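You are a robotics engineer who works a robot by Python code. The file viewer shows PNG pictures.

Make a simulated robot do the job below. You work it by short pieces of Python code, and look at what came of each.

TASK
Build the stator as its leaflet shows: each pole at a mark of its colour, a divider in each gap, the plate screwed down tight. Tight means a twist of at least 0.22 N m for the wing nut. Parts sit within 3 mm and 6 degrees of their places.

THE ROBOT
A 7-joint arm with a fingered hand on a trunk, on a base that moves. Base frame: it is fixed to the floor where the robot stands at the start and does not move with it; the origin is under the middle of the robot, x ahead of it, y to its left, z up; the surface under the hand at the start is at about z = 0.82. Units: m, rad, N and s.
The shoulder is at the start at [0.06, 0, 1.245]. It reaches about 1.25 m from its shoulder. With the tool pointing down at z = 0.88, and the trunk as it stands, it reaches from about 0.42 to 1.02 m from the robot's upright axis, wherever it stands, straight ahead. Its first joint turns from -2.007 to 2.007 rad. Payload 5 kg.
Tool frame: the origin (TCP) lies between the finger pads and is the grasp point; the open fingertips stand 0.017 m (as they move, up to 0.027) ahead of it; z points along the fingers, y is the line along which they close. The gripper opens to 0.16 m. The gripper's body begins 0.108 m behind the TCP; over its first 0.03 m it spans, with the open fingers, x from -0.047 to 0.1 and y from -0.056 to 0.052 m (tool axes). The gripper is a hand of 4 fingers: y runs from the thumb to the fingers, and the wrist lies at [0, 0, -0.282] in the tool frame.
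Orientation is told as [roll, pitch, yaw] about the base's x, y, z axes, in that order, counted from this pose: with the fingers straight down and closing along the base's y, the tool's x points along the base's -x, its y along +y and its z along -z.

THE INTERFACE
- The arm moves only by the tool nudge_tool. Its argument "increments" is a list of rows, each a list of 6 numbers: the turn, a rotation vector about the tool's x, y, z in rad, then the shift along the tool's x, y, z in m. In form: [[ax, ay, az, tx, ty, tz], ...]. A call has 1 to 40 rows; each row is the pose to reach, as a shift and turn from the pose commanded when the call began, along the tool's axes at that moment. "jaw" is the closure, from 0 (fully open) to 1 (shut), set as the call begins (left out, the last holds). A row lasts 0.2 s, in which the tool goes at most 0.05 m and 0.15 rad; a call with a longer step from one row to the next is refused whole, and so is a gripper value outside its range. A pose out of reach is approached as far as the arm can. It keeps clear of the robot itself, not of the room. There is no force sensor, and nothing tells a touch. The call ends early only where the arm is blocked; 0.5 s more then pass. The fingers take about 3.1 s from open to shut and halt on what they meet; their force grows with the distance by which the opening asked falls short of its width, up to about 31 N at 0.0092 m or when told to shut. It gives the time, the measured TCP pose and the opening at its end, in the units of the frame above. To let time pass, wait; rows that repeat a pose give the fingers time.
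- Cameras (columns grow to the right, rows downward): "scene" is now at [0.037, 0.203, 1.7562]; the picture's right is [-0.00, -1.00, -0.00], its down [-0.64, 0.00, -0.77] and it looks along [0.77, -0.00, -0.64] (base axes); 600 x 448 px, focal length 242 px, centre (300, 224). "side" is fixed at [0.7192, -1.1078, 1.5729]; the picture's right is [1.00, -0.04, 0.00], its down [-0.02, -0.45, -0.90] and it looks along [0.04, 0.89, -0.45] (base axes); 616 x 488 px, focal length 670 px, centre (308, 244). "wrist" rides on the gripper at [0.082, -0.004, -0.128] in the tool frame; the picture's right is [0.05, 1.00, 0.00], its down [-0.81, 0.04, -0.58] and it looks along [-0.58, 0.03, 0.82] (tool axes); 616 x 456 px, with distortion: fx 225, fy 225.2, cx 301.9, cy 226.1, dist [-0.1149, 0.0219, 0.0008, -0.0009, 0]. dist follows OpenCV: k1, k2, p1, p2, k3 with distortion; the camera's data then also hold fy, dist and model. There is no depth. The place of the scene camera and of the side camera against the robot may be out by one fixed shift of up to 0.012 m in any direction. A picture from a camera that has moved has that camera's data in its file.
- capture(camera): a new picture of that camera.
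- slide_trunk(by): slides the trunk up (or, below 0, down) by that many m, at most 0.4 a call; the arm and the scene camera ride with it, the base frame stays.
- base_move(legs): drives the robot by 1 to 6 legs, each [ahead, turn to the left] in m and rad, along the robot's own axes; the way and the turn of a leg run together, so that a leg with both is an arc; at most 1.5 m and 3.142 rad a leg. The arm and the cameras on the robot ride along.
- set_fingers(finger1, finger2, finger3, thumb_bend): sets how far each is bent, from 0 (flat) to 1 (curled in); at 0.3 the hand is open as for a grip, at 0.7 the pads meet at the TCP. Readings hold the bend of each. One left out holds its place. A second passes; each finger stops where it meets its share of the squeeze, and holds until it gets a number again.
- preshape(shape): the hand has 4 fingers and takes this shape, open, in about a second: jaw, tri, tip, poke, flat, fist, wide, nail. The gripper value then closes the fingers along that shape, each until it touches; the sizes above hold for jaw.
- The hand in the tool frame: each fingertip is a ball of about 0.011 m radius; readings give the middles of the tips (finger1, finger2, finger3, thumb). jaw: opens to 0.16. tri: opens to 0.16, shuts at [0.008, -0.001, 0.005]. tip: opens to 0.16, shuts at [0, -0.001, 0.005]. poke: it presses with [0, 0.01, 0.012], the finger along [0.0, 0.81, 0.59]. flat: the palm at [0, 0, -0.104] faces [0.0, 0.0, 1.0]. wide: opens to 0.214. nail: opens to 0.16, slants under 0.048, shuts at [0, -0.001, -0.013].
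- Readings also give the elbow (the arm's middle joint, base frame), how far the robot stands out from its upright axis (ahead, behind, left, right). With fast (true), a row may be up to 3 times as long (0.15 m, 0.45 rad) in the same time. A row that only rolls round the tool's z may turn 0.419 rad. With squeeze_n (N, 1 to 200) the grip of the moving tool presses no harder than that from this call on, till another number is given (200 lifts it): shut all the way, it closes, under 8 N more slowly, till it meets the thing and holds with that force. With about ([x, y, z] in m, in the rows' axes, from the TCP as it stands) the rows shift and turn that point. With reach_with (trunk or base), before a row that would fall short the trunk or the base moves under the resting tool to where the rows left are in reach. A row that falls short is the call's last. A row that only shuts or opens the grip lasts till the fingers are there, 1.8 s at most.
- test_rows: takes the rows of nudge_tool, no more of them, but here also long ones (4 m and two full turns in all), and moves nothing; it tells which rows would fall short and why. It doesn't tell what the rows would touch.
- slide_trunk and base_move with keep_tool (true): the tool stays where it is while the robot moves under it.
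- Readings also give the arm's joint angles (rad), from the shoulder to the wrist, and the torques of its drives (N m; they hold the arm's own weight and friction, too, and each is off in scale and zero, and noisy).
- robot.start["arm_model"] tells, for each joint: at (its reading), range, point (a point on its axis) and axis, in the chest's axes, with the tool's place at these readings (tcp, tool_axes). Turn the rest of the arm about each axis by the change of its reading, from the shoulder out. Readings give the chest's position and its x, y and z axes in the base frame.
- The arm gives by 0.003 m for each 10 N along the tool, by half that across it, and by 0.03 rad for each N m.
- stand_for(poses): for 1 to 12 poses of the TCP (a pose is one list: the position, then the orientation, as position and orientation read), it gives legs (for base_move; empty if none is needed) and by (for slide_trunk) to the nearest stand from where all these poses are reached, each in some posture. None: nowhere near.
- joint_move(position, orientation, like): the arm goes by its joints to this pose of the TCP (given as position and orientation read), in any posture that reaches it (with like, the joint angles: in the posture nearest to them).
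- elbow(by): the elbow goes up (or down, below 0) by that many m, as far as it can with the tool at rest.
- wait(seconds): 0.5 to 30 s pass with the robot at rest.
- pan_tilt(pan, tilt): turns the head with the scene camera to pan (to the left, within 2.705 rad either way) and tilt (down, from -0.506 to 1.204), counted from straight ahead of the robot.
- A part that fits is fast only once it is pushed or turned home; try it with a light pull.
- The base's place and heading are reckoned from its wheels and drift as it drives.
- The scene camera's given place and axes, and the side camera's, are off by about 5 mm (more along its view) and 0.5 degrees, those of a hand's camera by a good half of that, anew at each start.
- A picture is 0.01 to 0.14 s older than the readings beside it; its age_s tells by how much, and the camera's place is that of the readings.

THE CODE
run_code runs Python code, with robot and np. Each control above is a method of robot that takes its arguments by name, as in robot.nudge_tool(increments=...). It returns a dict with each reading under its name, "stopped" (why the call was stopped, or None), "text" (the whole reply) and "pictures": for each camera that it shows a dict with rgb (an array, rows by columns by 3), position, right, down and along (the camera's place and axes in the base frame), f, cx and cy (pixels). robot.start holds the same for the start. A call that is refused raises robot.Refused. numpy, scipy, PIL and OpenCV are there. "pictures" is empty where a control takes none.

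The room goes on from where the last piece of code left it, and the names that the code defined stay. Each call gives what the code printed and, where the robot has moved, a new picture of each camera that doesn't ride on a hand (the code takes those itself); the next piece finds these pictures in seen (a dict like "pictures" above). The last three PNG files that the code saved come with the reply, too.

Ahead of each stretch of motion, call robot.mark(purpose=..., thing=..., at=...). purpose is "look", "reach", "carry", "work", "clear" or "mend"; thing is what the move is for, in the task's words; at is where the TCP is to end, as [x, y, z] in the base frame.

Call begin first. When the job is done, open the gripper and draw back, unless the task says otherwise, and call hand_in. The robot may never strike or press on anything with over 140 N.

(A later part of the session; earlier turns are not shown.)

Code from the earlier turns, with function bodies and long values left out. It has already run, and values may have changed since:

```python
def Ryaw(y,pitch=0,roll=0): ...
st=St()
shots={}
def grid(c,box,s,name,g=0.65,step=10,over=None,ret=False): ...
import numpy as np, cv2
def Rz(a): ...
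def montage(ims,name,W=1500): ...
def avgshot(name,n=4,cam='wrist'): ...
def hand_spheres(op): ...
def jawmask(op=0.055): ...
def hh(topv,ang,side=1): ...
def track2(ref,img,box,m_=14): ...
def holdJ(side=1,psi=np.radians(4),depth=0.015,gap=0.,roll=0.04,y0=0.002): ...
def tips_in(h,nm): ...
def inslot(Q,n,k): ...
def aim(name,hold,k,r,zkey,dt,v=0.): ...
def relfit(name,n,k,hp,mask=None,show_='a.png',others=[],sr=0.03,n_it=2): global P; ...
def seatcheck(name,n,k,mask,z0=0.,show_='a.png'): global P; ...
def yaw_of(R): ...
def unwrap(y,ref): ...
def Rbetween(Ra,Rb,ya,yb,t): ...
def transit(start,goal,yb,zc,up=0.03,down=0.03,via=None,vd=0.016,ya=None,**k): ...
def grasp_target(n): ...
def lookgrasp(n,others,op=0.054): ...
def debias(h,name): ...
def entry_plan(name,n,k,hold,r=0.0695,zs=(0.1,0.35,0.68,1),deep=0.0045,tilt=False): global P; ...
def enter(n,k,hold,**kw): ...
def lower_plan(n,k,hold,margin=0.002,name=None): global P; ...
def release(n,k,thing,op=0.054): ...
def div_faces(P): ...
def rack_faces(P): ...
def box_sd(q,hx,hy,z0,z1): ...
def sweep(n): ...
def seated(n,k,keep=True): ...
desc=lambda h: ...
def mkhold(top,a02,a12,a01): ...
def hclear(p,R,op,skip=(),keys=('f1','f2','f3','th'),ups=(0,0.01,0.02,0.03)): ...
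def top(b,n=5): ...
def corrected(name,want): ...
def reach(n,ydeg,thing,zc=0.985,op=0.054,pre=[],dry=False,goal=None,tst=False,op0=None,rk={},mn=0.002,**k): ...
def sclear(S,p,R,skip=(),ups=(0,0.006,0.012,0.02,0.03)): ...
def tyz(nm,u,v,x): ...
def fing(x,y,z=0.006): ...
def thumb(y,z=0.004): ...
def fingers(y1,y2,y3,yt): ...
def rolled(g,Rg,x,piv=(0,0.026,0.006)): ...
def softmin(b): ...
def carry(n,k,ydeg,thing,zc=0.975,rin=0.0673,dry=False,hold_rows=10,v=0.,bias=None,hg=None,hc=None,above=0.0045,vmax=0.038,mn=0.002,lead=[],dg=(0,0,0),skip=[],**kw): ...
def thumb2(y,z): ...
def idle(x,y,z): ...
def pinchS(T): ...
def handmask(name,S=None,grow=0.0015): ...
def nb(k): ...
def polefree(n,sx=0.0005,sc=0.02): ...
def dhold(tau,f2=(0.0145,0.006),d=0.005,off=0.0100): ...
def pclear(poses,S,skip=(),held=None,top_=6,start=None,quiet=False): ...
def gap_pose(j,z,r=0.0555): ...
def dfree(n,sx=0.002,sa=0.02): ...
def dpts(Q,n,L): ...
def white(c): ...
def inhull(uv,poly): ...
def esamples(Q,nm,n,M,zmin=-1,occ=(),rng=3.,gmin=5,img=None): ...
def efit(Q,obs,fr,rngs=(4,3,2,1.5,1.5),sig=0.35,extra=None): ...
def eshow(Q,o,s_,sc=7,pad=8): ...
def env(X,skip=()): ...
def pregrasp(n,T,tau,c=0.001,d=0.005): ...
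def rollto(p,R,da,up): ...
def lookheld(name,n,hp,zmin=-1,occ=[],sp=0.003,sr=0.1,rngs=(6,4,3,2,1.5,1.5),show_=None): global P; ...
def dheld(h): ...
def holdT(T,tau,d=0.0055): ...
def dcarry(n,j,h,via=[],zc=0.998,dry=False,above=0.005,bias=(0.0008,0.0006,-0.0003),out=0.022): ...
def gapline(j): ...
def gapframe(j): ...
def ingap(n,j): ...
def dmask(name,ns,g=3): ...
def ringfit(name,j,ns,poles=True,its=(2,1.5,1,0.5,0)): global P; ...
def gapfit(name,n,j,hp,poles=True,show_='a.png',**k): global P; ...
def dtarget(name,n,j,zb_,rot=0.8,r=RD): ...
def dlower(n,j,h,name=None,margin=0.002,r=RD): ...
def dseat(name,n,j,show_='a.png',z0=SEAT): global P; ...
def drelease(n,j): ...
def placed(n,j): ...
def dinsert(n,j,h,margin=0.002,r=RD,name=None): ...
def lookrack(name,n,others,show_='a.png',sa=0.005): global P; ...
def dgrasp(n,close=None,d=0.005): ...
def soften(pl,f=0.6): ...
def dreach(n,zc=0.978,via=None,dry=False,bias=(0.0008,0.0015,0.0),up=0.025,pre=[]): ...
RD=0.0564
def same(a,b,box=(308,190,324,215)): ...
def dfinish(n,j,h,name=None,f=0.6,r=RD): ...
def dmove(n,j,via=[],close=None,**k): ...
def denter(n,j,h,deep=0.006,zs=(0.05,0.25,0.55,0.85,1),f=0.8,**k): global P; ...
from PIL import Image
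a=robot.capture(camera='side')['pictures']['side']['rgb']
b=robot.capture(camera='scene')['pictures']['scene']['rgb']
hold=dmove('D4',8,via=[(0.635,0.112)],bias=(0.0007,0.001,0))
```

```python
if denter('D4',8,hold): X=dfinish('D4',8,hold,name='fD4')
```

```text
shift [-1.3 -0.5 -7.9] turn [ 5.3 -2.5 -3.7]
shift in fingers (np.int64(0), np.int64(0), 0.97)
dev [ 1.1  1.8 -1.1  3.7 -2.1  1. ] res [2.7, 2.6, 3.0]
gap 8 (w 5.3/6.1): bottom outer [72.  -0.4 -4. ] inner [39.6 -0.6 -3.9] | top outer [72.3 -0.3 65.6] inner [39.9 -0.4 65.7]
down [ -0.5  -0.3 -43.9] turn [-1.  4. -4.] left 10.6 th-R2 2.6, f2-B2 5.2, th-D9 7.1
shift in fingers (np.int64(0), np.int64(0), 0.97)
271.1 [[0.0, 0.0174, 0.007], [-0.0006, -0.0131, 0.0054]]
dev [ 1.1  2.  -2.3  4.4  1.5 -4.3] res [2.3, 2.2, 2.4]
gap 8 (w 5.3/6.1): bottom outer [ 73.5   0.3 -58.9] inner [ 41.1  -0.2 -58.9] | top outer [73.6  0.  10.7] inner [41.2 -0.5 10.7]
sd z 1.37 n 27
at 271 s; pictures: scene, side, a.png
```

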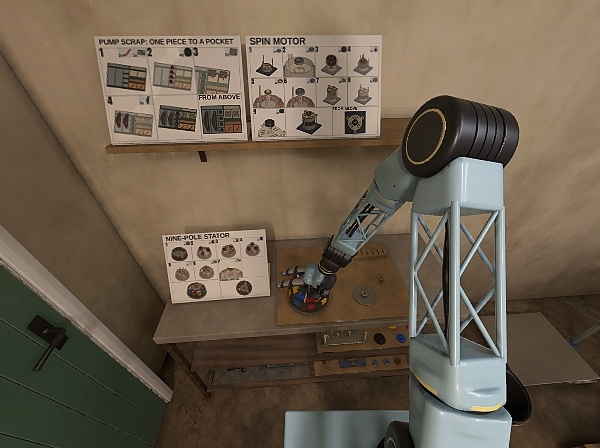

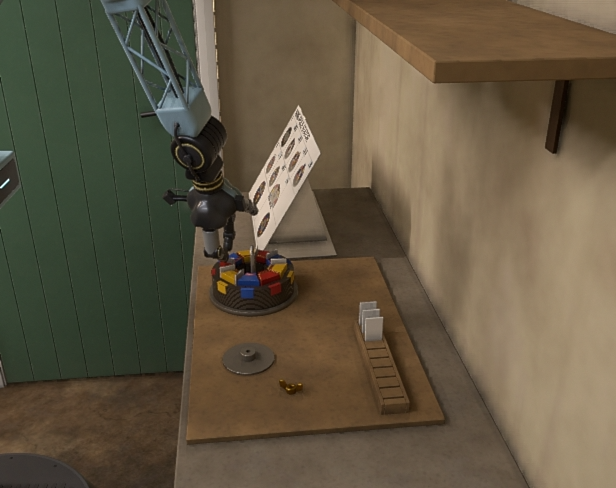

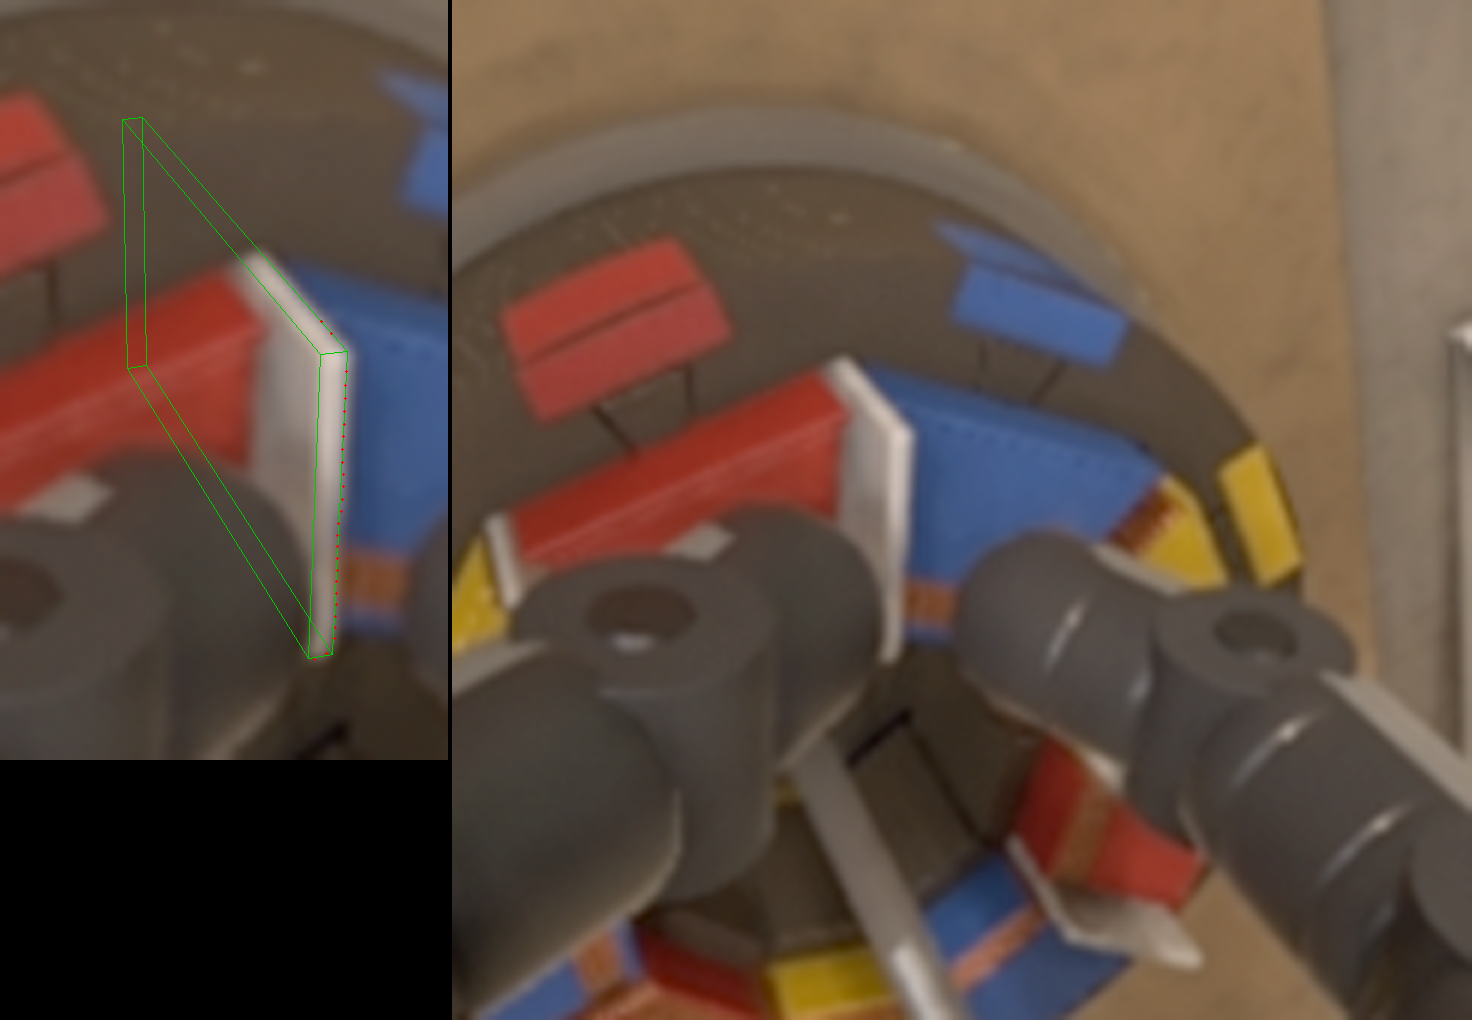

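```python
placed('D4',8)
am=robot.start['arm_model'];print(am if len(str(am))<2500 else list(am.keys()))
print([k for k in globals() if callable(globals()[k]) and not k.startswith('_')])
print(st.last['chest position'],st.last['chest axes'],st.last['joint angles'],st.last['position'])
```

```text
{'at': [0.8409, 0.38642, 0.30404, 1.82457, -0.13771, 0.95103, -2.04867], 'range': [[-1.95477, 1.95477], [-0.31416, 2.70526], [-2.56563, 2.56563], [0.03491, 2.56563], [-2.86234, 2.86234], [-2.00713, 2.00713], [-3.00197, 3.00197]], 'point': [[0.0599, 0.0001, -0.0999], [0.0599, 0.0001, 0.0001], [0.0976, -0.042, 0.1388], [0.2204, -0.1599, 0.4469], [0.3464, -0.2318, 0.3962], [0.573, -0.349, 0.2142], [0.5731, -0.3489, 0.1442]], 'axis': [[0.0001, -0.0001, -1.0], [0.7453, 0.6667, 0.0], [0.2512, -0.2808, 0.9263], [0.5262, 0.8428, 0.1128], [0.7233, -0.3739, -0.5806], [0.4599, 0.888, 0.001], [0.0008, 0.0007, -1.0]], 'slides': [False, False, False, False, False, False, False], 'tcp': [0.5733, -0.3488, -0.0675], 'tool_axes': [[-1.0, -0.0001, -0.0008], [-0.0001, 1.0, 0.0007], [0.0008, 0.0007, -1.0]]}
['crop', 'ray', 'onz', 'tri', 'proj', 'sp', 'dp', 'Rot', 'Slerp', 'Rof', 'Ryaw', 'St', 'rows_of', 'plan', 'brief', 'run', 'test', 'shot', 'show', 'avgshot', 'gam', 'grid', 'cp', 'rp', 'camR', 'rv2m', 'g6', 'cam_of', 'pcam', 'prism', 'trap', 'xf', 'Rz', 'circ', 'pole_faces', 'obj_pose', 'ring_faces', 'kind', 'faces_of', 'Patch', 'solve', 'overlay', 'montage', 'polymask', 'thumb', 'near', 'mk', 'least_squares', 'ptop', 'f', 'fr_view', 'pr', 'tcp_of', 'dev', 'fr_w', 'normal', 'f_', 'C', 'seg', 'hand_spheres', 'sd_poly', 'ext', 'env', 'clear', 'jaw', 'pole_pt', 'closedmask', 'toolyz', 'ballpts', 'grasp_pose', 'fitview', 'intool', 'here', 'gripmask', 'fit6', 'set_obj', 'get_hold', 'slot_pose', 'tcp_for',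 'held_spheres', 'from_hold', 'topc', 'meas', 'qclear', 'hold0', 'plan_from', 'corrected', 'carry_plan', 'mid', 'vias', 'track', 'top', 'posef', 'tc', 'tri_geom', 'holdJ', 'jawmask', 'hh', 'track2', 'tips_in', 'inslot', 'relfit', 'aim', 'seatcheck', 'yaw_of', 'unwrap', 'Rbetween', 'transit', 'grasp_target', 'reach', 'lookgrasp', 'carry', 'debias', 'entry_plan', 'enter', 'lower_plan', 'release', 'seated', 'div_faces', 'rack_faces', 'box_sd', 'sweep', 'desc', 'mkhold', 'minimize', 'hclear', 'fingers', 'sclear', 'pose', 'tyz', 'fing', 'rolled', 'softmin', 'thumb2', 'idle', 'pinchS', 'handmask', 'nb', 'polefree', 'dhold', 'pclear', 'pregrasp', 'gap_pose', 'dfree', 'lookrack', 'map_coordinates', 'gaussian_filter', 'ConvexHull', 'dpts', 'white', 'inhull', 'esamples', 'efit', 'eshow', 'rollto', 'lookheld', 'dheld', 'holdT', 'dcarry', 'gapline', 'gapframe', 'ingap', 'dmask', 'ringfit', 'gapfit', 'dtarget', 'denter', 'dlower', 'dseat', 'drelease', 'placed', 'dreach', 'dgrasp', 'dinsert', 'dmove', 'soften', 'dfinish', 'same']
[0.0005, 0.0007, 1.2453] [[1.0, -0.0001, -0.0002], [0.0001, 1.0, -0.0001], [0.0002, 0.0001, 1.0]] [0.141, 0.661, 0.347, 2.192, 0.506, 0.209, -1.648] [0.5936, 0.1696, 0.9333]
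at 271 s; pictures: none, as the robot has not moved
```

```python
from scipy.spatial.transform import Rotation as Rsc
def fk(q,cp_=None,full=False):
    cp_=np.array(st.last['chest position'] if cp_ is None else cp_);ca=np.array(st.last['chest axes']).T
    R=np.eye(3);t=np.zeros(3);pts=[];axs=[]
    for i in range(7):
        a=np.array(am['axis'][i],float);a/=np.linalg.norm(a);p=np.array(am['point'][i]);Ri=Rsc.from_rotvec(a*(q[i]-am['at'][i])).as_matrix()
        pts.append(ca@(R@p+t)+cp_);axs.append(ca@R@a)
        t=R@(p-Ri@p)+t;R=R@Ri
    p=ca@(R@np.array(am['tcp'])+t)+cp_;Rt=ca@R@np.array(am['tool_axes']).T
    return (p,Rt,np.array(pts),np.array(axs)) if full else (p,Rt)
def jac(q):
    p,R,pts,axs=fk(q,full=True);return np.vstack([np.cross(axs,p-pts).T,axs.T])
def ik(p,R,q0,its=200):
    q=np.array(q0,float)
    for _ in range(its):
        pp,RR=fk(q);e=np.r_[p-pp,Rsc.from_matrix(R@RR.T).as_rotvec()]
        if np.linalg.norm(e)<1e-6: break
        e*=min(1,0.05/np.linalg.norm(e));J=jac(q);q+=J.T@np.linalg.solve(J@J.T+1e-5*np.eye(6),e)
    return q
q=st.last['joint angles'];print(fk(q)[0],st.last['position'])
q0=[0.316,1.103,0.201,1.145,0.154,0.998,-1.951]
for j,yaws in ((8,[-16.5]),(3,[-36.8,-216.8]),(7,[-56.3,-236.3]),(2,[-76.7,103.3])):
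    Rg,o,w=gapframe(j);c=o+Rg@[RD,0,0]
    for y in yaws:
        for z in (0.972,0.92):
            qq=np.array(q0)
            for s in np.linspace(0,1,12):
                qq=ik(np.array([0.885,-0.08,0.93])*(1-s)+s*np.array([c[0],c[1],z]),Rz(np.radians(4*(1-s)+y*s))@Ryaw(0,0,0.33),qq)
            print(j,y,z,np.round(qq,2),'smin',round(np.linalg.svd(jac(qq))[1][-1],3))
```

```text
[0.5946 0.1706 0.9338] [0.5936, 0.1696, 0.9333]
8 -16.5 0.972 [ 0.1   0.58  0.32  2.19  0.46  0.28 -1.56] smin 0.195
8 -16.5 0.92 [ 0.12  0.69  0.35  2.18  0.47  0.18 -1.6 ] smin 0.198
3 -36.8 0.972 [ 0.04  0.63  0.17  2.02  0.5   0.31 -1.31] smin 0.193
3 -36.8 0.92 [ 0.07  0.73  0.21  2.01  0.53  0.22 -1.37] smin 0.189
3 -216.8 0.972 [-0.99  1.23 -1.19  1.64  0.88  1.25  1.82] smin 0.24
3 -216.8 0.92 [-0.98  1.29 -1.14  1.63  0.94  1.21  1.82] smin 0.238
7 -56.3 0.972 [-0.26  0.55  0.06  2.21  0.71  0.09 -0.98] smin 0.116
7 -56.3 0.92 [-0.14  0.66  0.21  2.2   0.78 -0.04 -1.09] smin 0.117
7 -236.3 0.972 [-1.15  1.23 -1.22  1.74  0.98  1.36  2.17] smin 0.255
7 -236.3 0.92 [-1.13  1.28 -1.17  1.73  1.03  1.31  2.17] smin 0.253
2 -76.7 0.972 [-0.25  0.56 -0.1   2.18  0.77  0.1  -0.81] smin 0.11
2 -76.7 0.92 [-0.1   0.66  0.08  2.17  0.86 -0.03 -0.95] smin 0.101
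2 103.3 0.972 [ 0.14  0.83  0.45  1.68 -0.38  1.06 -2.89] smin 0.246
2 103.3 0.92 [ 0.12  0.91  0.42  1.67 -0.41  0.99 -2.87] smin 0.245
at 271 s; pictures: none, as the robot has not moved
```

```python
dreach('D3',up=0.02,zc=0.975,via=[(0.635,0.112)],dry=True)
dreach('D3',up=0.03,zc=0.98,dry=True)
```

```text
clear: f2-D3 5.4@12, th-D3 7.3@12, f2-D2 9.7@12, th-D9 18.7@0, th-D4 20.4@0, f2-stud 20.8@2 | rows 13
clear: f2-D3 5.4@13, th-D3 7.3@13, f2-D2 9.7@13, th-D9 18.9@0, th-D4 19.3@0, f2-stud 19.3@2 | rows 14
at 271 s; pictures: none, as the robot has not moved
```

```python
print(dreach('D3',up=0.02,zc=0.975,via=[(0.635,0.112)]))
print(st.last['joint angles'])
```

```text
clear: f2-D3 5.4@12, th-D3 7.3@12, f2-D2 9.7@12, th-D9 18.7@0, th-D4 20.4@0, f2-stud 20.8@2 | rows 13
[[0.0004, 0.0178, 0.0082], [0.0001, -0.0132, 0.0038]]
dev [ 2.4 -0.7  0.2  1.6 -3.2 -0.5] lean [-33, -27, -28] [('D3', 30, 0.07), ('D2', 31, 0.05), ('D1', 52, 0.04)]
True
[0.298, 1.091, 0.215, 1.175, 0.147, 0.974, -1.925]
at 274 s; pictures: scene, side, a.png
```

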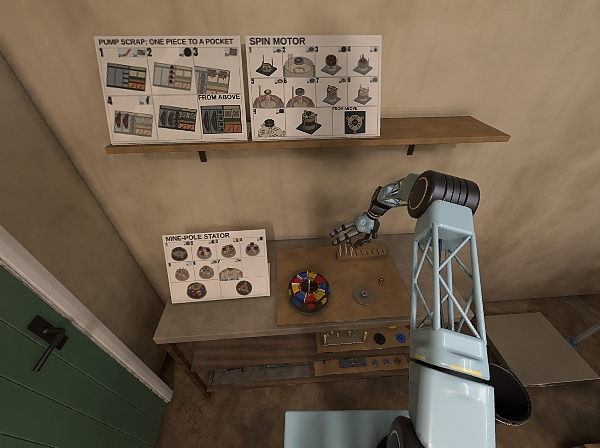

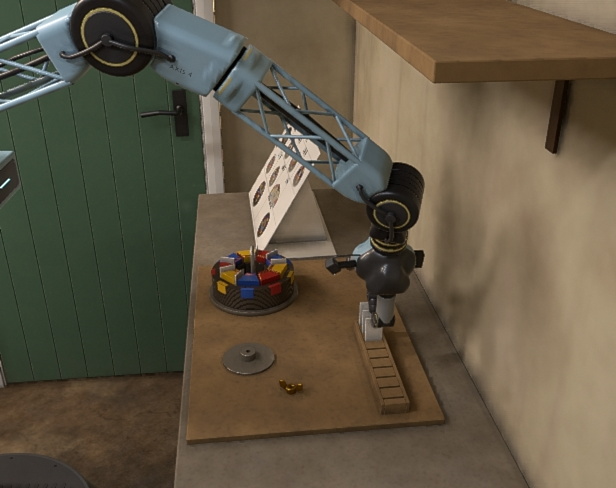

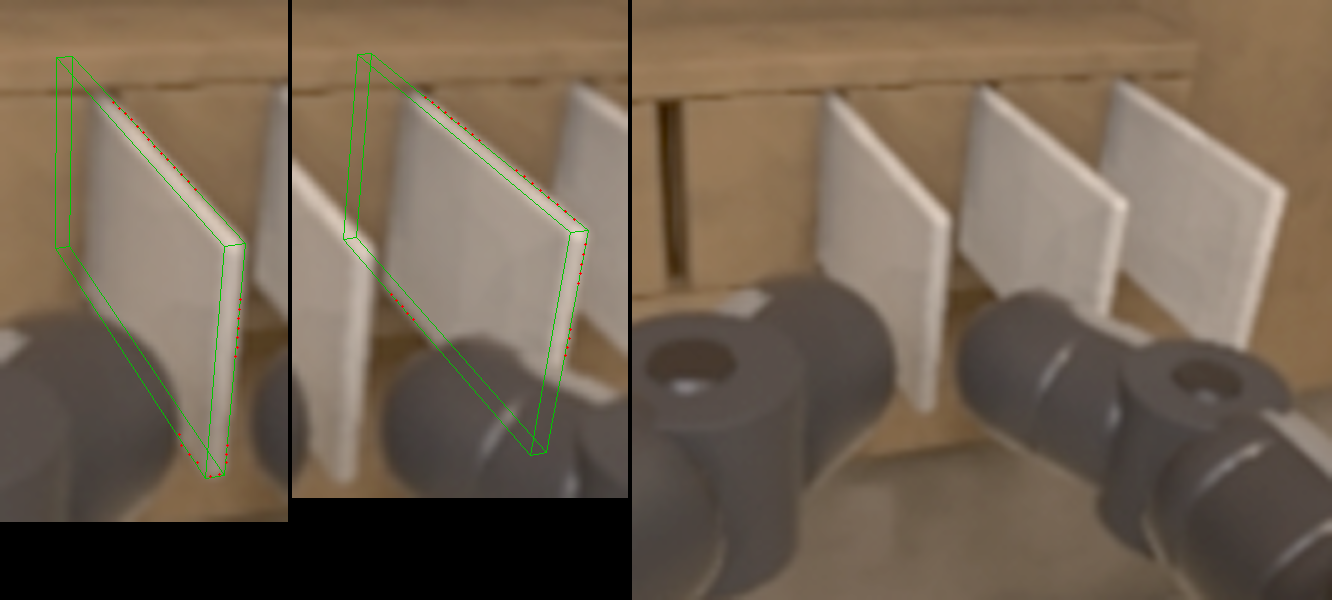

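```python
hold=dmove('D3',3,via=[],bias=(0.0008,0.0013,-0.0015))
print(st.last['joint angles'])
```

```text
f2-D2 0.3, f2-D3 1.0, th-D3 5.0
[ -1.5   2.5 -17.2]
276.9 [0.0003 0.0179 0.0071] [ 0.0005 -0.0052  0.001 ] [0.08, 0.67, 0.08, 0.73] dist 23.9 tilt 0.258
clear: f2-D2 0.5@0, held-Y2 4.6@12, held-R3 4.8@12, held-ring 14.9@12, held-D2 15.1@4, held-D5 24.8@12 | rows 13
[0.283, 1.108, 0.194, 1.173, 0.166, 0.963, -1.934]
at 277 s; pictures: scene, side
```

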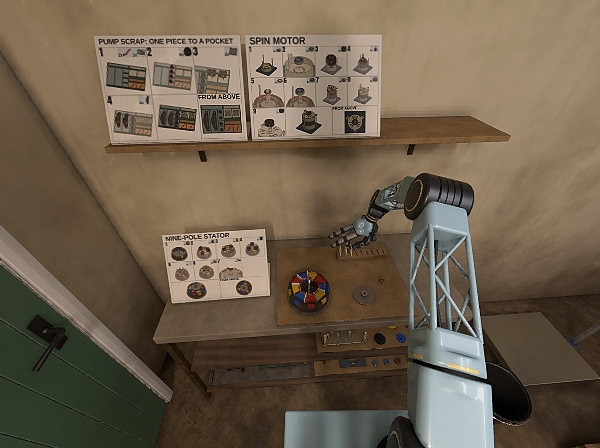

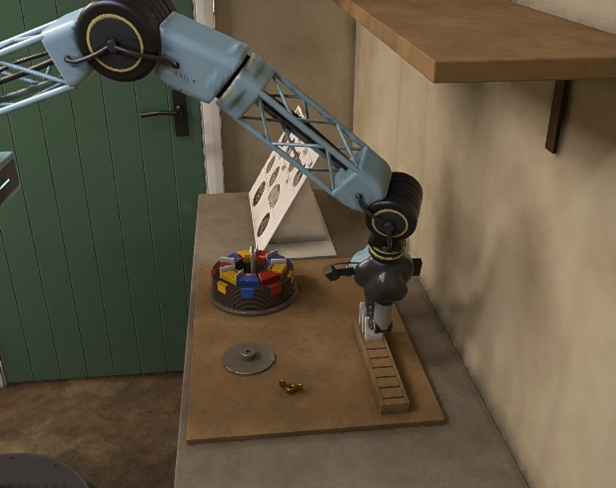

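```python
avgshot('hD3',6)
for k in range(3): print(robot.capture(camera='wrist').get('fingertips'))
montage([np.array(grid(shots[k_],(245,135,385,270),6,None,step=0,ret=True)) for k_ in ('hD3','eD4')],'a.png')
print([k for k in shots if 'D' in k])
```

```text
None
None
None
['gD9', 'hD9', 'iD9', 'jD9', 'eD9', 'fD9', 'lD9', 'sD9', 'gD8', 'iD8', 'eD8', 'lD8', 'sD8', 'gD7', 'iD7', 'eD7', 'fD7', 'lD7', 'sD7', 'tD7', 'gD6', 'iD6', 'eD6', 'fD6', 'lD6', 'sD6', 'gD5', 'iD5', 'eD5', 'fD5', 'lD5', 'sD5', 'gD4', 'iD4', 'eD4', 'fD4', 'lD4', 'sD4', 'gD3', 'iD3', 'hD3']
at 277 s; pictures: a.png
```

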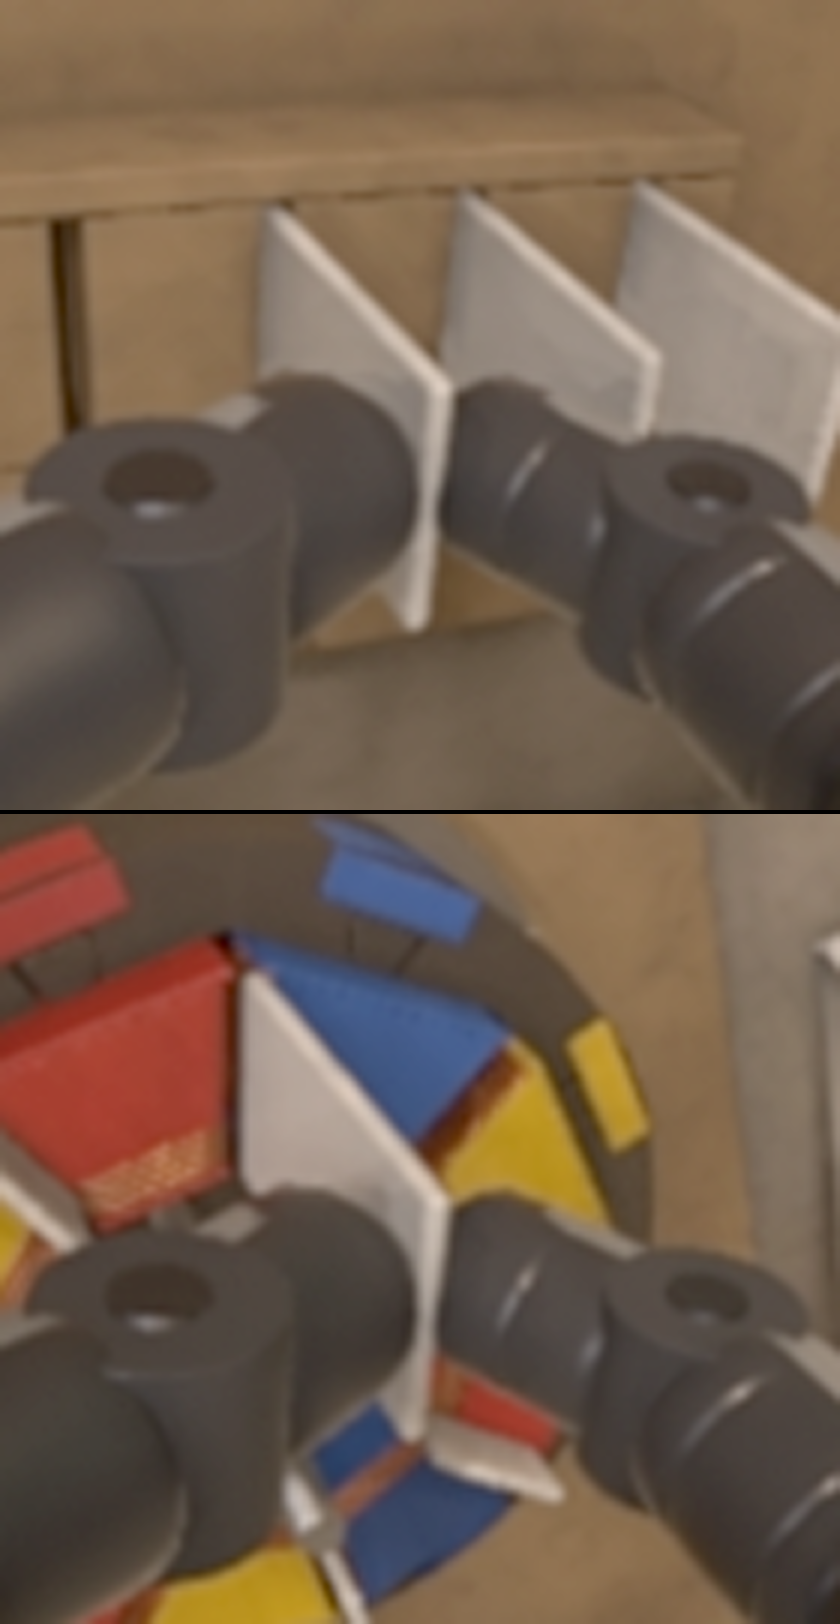

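```python
TNOM=[[0.0298, 0.1171, -0.0088], [-0.0002, 0.0166, 0.0073], [-0.0298, 0.1176, -0.0094], [0.0, -0.0049, 0.0007]]
st.last=dict(st.last);st.last['fingertips']=TNOM
hD=holdT(TNOM,0.336,d=0.0074)
if dcarry('D3',3,hD,via=[],bias=(0.0008,0.0013,-0.0015)): hold=gapfit('eD3','D3',3,hD)
```

```text
clear: f2-D2 1.1@0, held-Y2 4.6@12, held-R3 4.8@12, held-ring 14.9@12, held-D2 15.4@4, held-D5 24.8@12 | rows 13
t 279.9 pos [0.6927, 0.1229, 0.9741] ori [0.334, 0.003, -0.622] err mm [ 1.   1.1 -0.4] rot [0.0001 0.0036 0.0064] open 0.1111 stopped None
  q [0.079, 0.63, 0.194, 2.028, 0.482, 0.314, -1.326] tau [-0.78, -36.29, 1.03, -7.91, 0.73, -0.7, 0.2]
  tips [[0.0298, 0.1171, -0.0088], [0.0003, 0.0179, 0.0071], [-0.0298, 0.1176, -0.0094], [-0.0001, -0.0043, 0.0009]] bend [0.08, 0.67, 0.08, 0.72]
eD3 tilt 0.299 (tips 0.272, dist 23.1) swing 0.023 yaw -0.002 finger [-1.1 11.3 -6.8] thumb [ -0.5 -11.7  -7.4] n 64 res 0.1
dev [ 1.5  0.7 -1.2 -2.4  8.4  4.8] res [3.3, 2.9, 3.7]
eD3 tilt 0.299 (tips 0.272, dist 23.1) swing 0.023 yaw -0.002 finger [-1.1 11.3 -6.8] thumb [ -0.5 -11.7  -7.4] n 64 res 0.1
gap 3 (w 4.6/5.2): bottom outer [75.3  2.6  5.5] inner [42.9  2.3  5. ] | top outer [74.1  0.4 75.1] inner [41.7  0.2 74.5]
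at 280 s; pictures: scene, side, a.png
```

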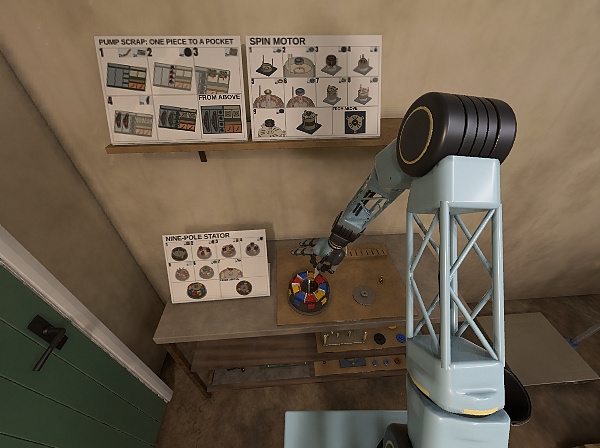

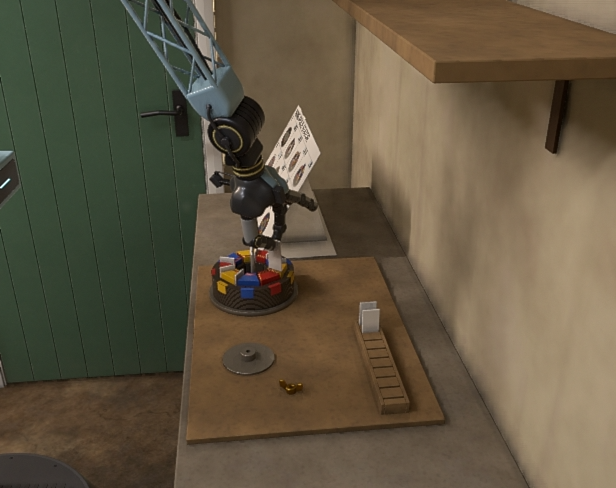

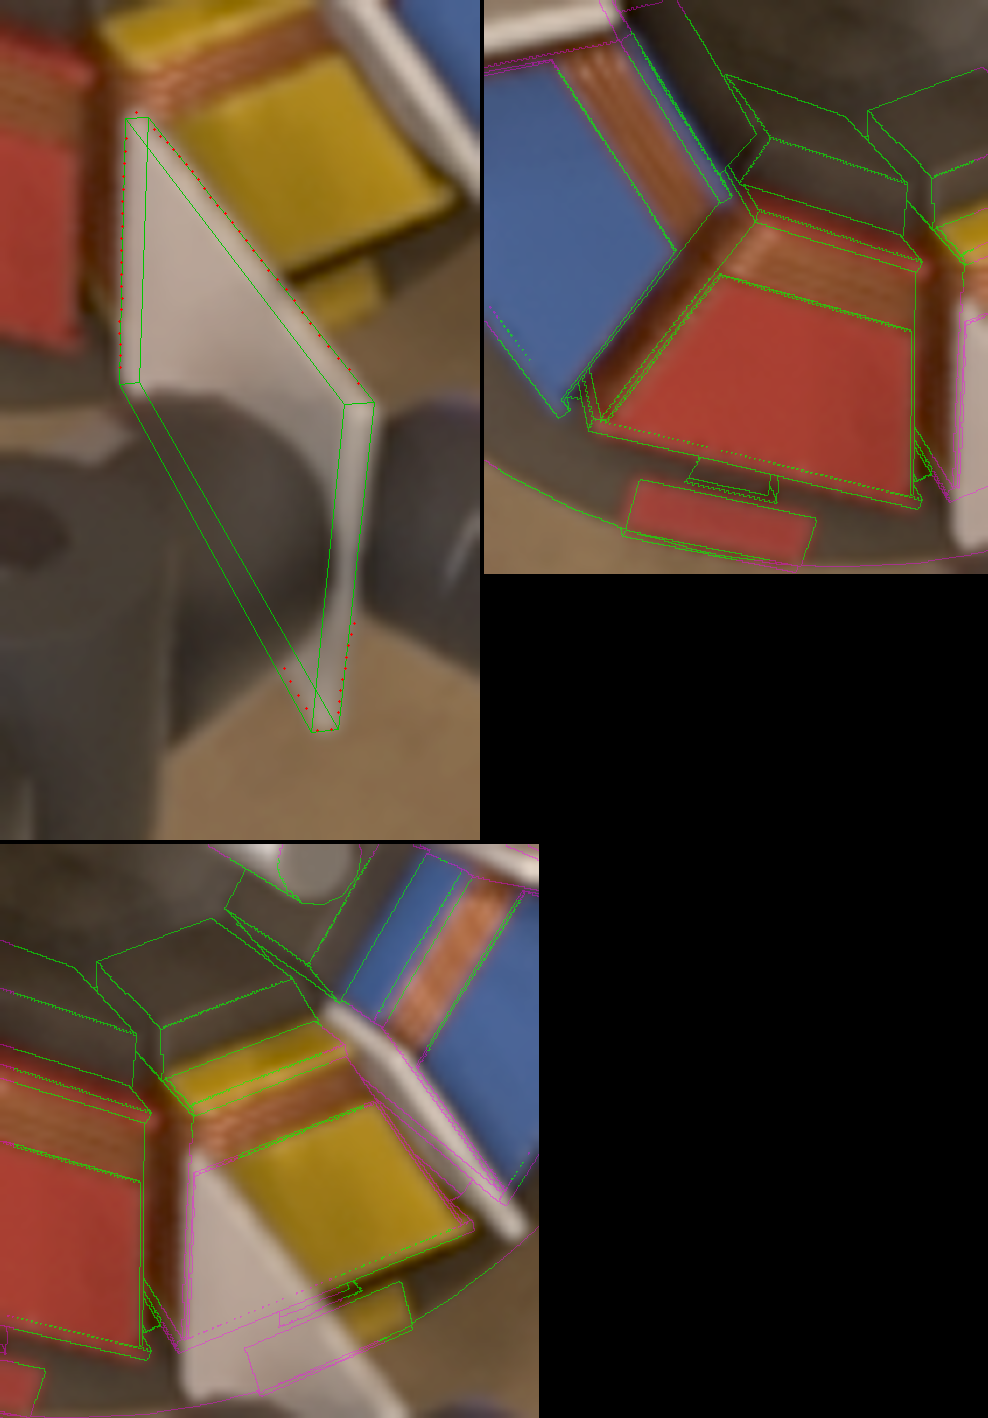

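```python
ok=denter('D3',3,hold,f=0.9);print(ok)
```

```text
shift [ -2.    0.4 -11. ] turn [-11.1  25.6  -6. ]
shift in fingers (np.int64(0), np.int64(0), 1.0)
dev [ 2.7  1.1  0.3 -0.4  1.5  2.1] res [3.2, 2.8, 3.5]
gap 3 (w 4.6/5.2): bottom outer [73.9  1.5 -4.3] inner [41.5  1.5 -4.5] | top outer [73.3  0.7 65.3] inner [40.9  0.7 65.1]
True
at 281 s; pictures: scene, side, a.png
```

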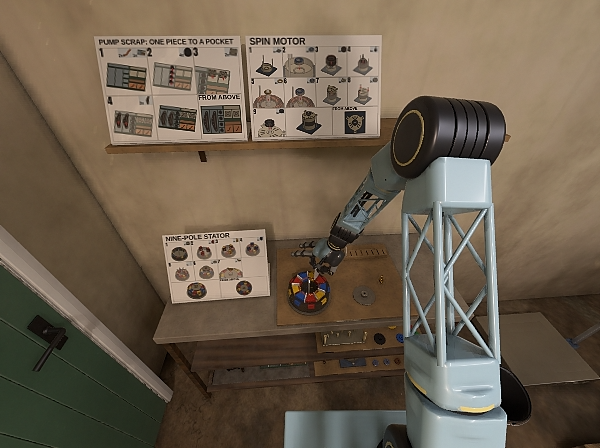

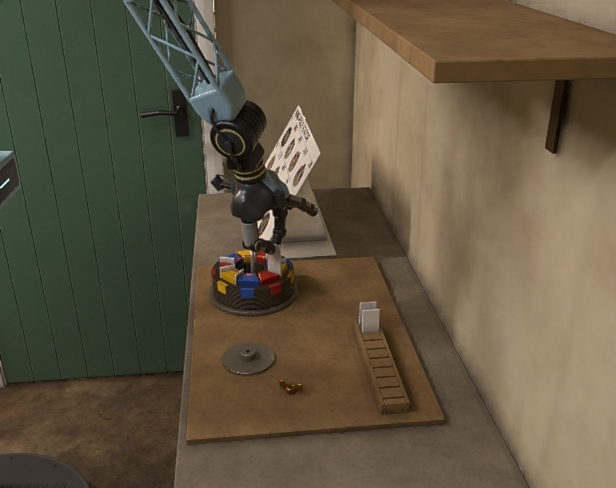

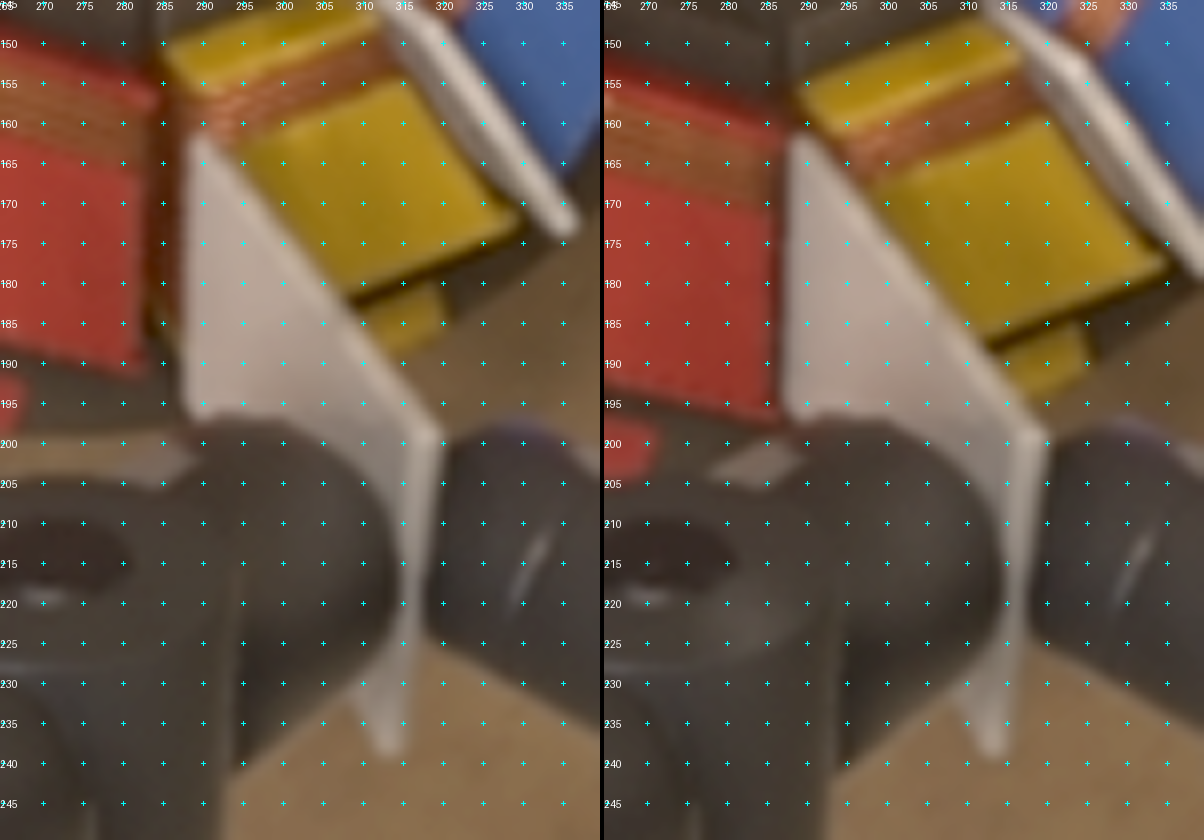

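```python
X=dfinish('D3',3,hold,name='fD3',f=0.8)
```

```text
down [ -1.2  -0.2 -43.7] turn [-4. 11.  1.] left 10.4 th-R3 2.5, f2-Y2 5.2, th-Y2 8.4
shift in fingers (np.int64(0), np.int64(0), 0.98)
284.7 [[0.0001, 0.018, 0.0072], [0.0003, -0.0116, 0.0049]]
dev [ 1.3  0.4 -0.8 -4.2  3.1  1. ] res [2.8, 2.4, 3.0]
gap 3 (w 4.6/5.2): bottom outer [ 73.7   0.6 -58.8] inner [ 41.3  -0.6 -58.9] | top outer [73.6  0.7 10.8] inner [41.2 -0.5 10.7]
sd z 1.81 n 25
at 285 s; pictures: scene, side, a.png
```

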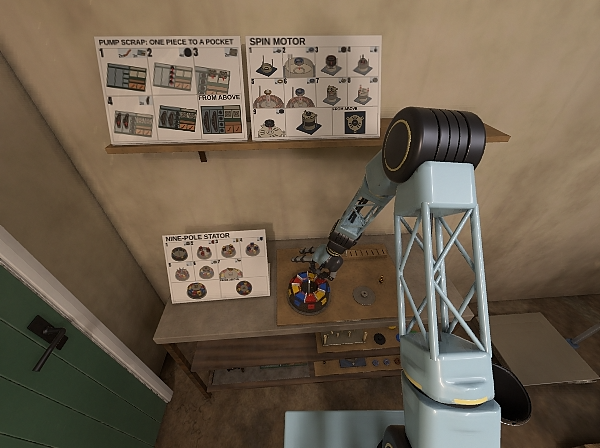

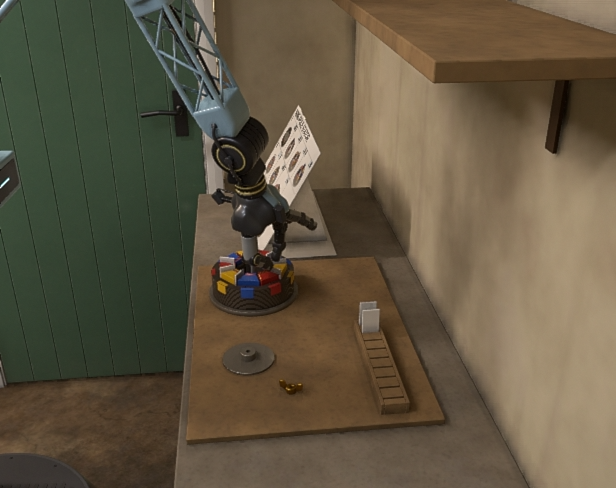

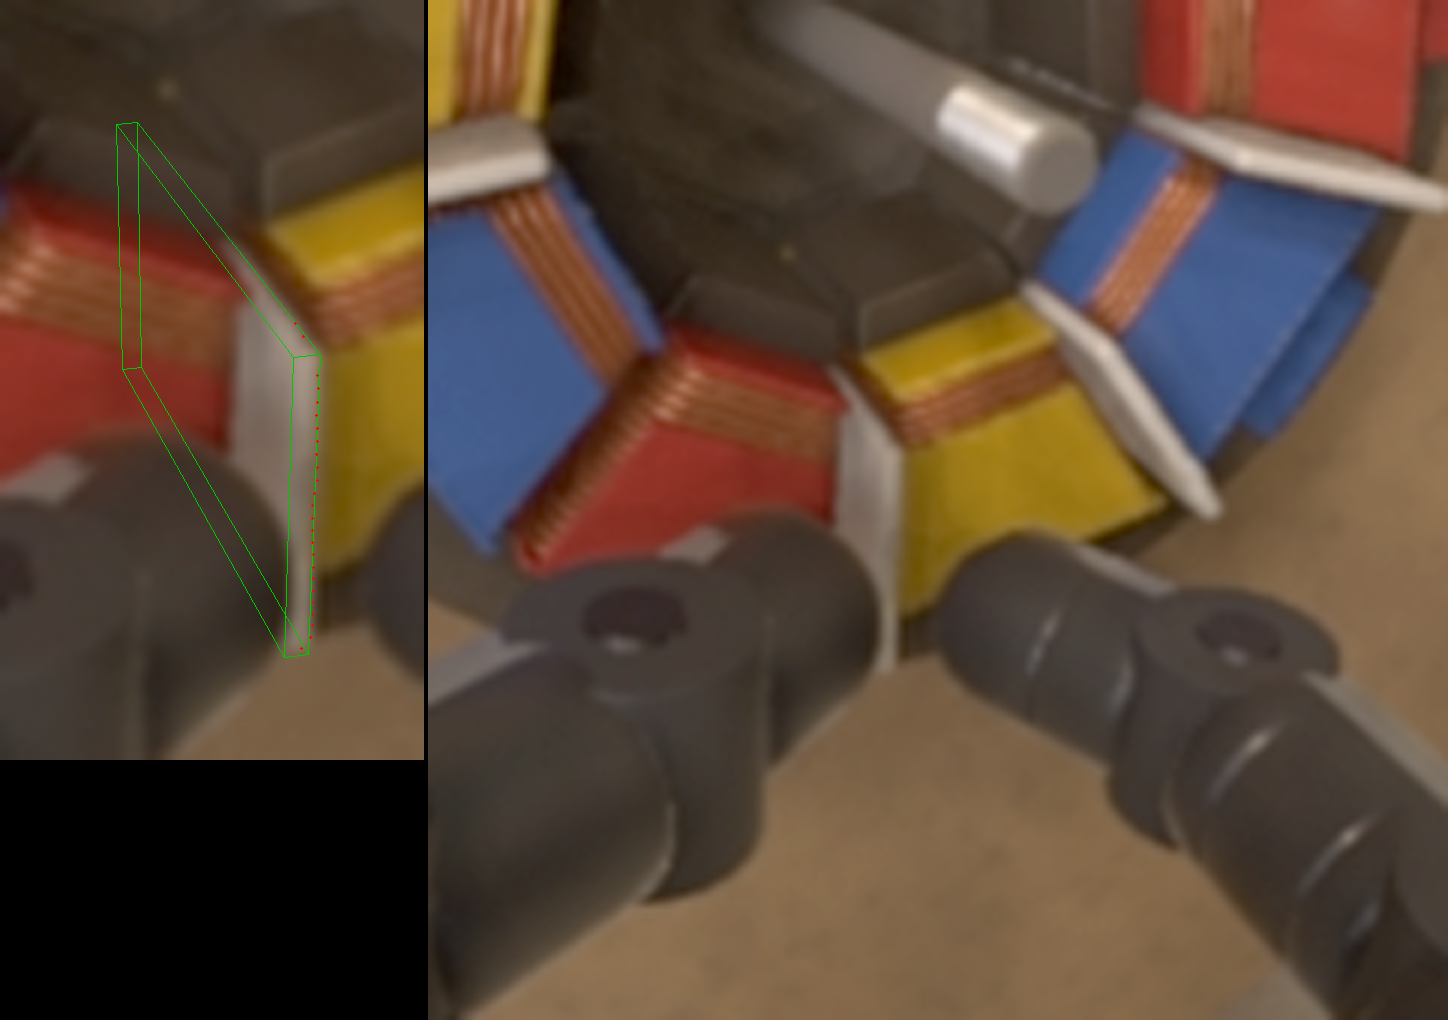

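```python
placed('D3',3)
print(dreach('D2',up=0.012,zc=0.965))
print(st.last['joint angles'])
```

```text
clear: f2-D2 5.4@9, th-D2 7.3@9, f2-D1 10.0@9, th-D3 18.5@0, f2-D3 21.1@0, th-R3 22.3@0 | rows 10
[[-0.0006, 0.02, 0.007], [-0.0003, -0.0128, 0.0036]]
dev [ 0.7  1.2  0.3  2.3 -1.4  0.4] lean [-32, -26] [('D2', 38, 0.07), ('D1', 37, 0.04)]
True
[0.26, 1.072, 0.197, 1.211, 0.175, 0.948, -1.911]
at 288 s; pictures: scene, side, a.png
```

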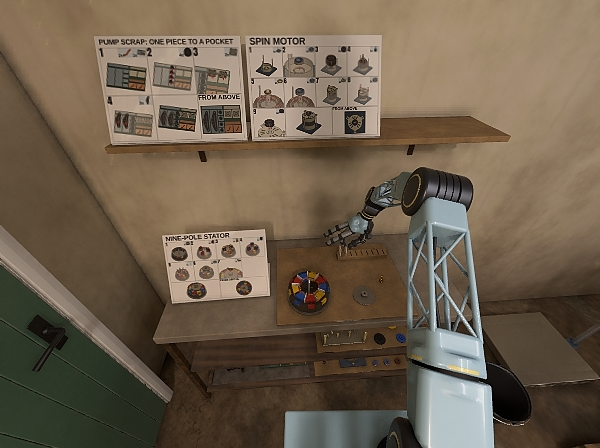

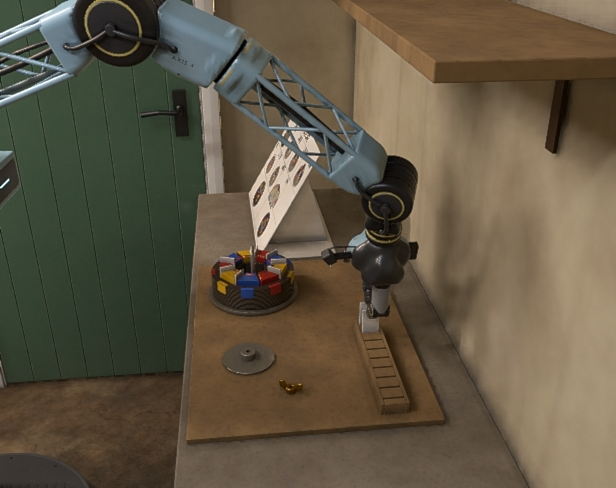

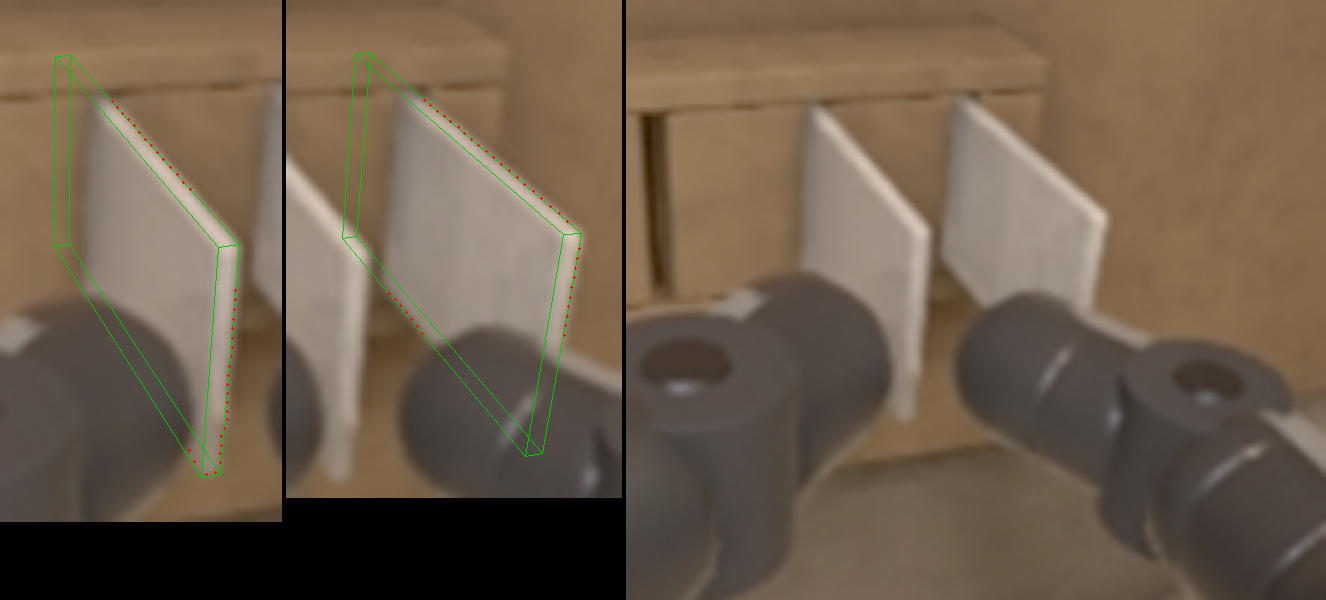

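```python
def dmove2(n,j,via=[],bias=(0.0008,0.0013,-0.0015),**k):
    dd,tl=dgrasp(n,None)
    if not (0.0205<dd<0.0246 and 0.05<tl<0.45): print('CHECK PINCH');return None
    st.last=dict(st.last);st.last['fingertips']=TNOM
    hD=holdT(TNOM,0.328,d=0.0074)
    if dcarry(n,j,hD,via=via,bias=bias,**k): return gapfit('e'+n,n,j,hD)
hold=dmove2('D2',7,via=[(0.678,0.206)],bias=(0.001,0.0015,-0.002))
```

```text
f2-D1 0.2, f2-D2 1.0, th-D2 5.0
[  0.1   0.6 -17.3]
289.6 [0.0001 0.0159 0.0066] [ 0.0003 -0.0046  0.0009] [0.08, 0.67, 0.08, 0.74] dist 21.3 tilt 0.271
clear: f2-D1 3.0@0, held-B2 4.9@14, held-Y3 5.1@14, held-D5 12.3@9, held-ring 14.9@14, held-D6 15.0@10 | rows 15
t 293.0 pos [0.6133, 0.2049, 0.9756] ori [0.328, -0.004, -0.974] err mm [0.9 1.4 0.5] rot [-0.0033 -0.0022  0.0034] open 0.1109 stopped None
  q [-0.244, 0.532, 0.08, 2.225, 0.592, 0.084, -0.873] tau [-1.8, -32.79, -1.47, -5.96, 0.64, -0.64, 0.36]
  tips [[0.0298, 0.1171, -0.0088], [-0.0003, 0.0167, 0.0069], [-0.0298, 0.1176, -0.0094], [0.0005, -0.0046, 0.0006]] bend [0.08, 0.67, 0.08, 0.74]
eD2 tilt 0.331 (tips 0.288, dist 22.2) swing 0.007 yaw -0.000 finger [-0.  10.1 -6.5] thumb [ -0.7 -12.1  -7.5] n 65 res 0.08
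dev [ 1.6  2.2  0.4 -5.8  4.3  1. ] res [2.8, 3.5, 3.0]
eD2 tilt 0.331 (tips 0.288, dist 22.2) swing 0.007 yaw -0.000 finger [-0.  10.1 -6.5] thumb [ -0.8 -12.1  -7.4] n 65 res 0.08
gap 7 (w 6.1/6.7): bottom outer [72.   0.   7.1] inner [39.6  0.1  7.4] | top outer [72.7 -0.6 76.7] inner [40.2 -0.6 77. ]
at 293 s; pictures: scene, side, a.png
```

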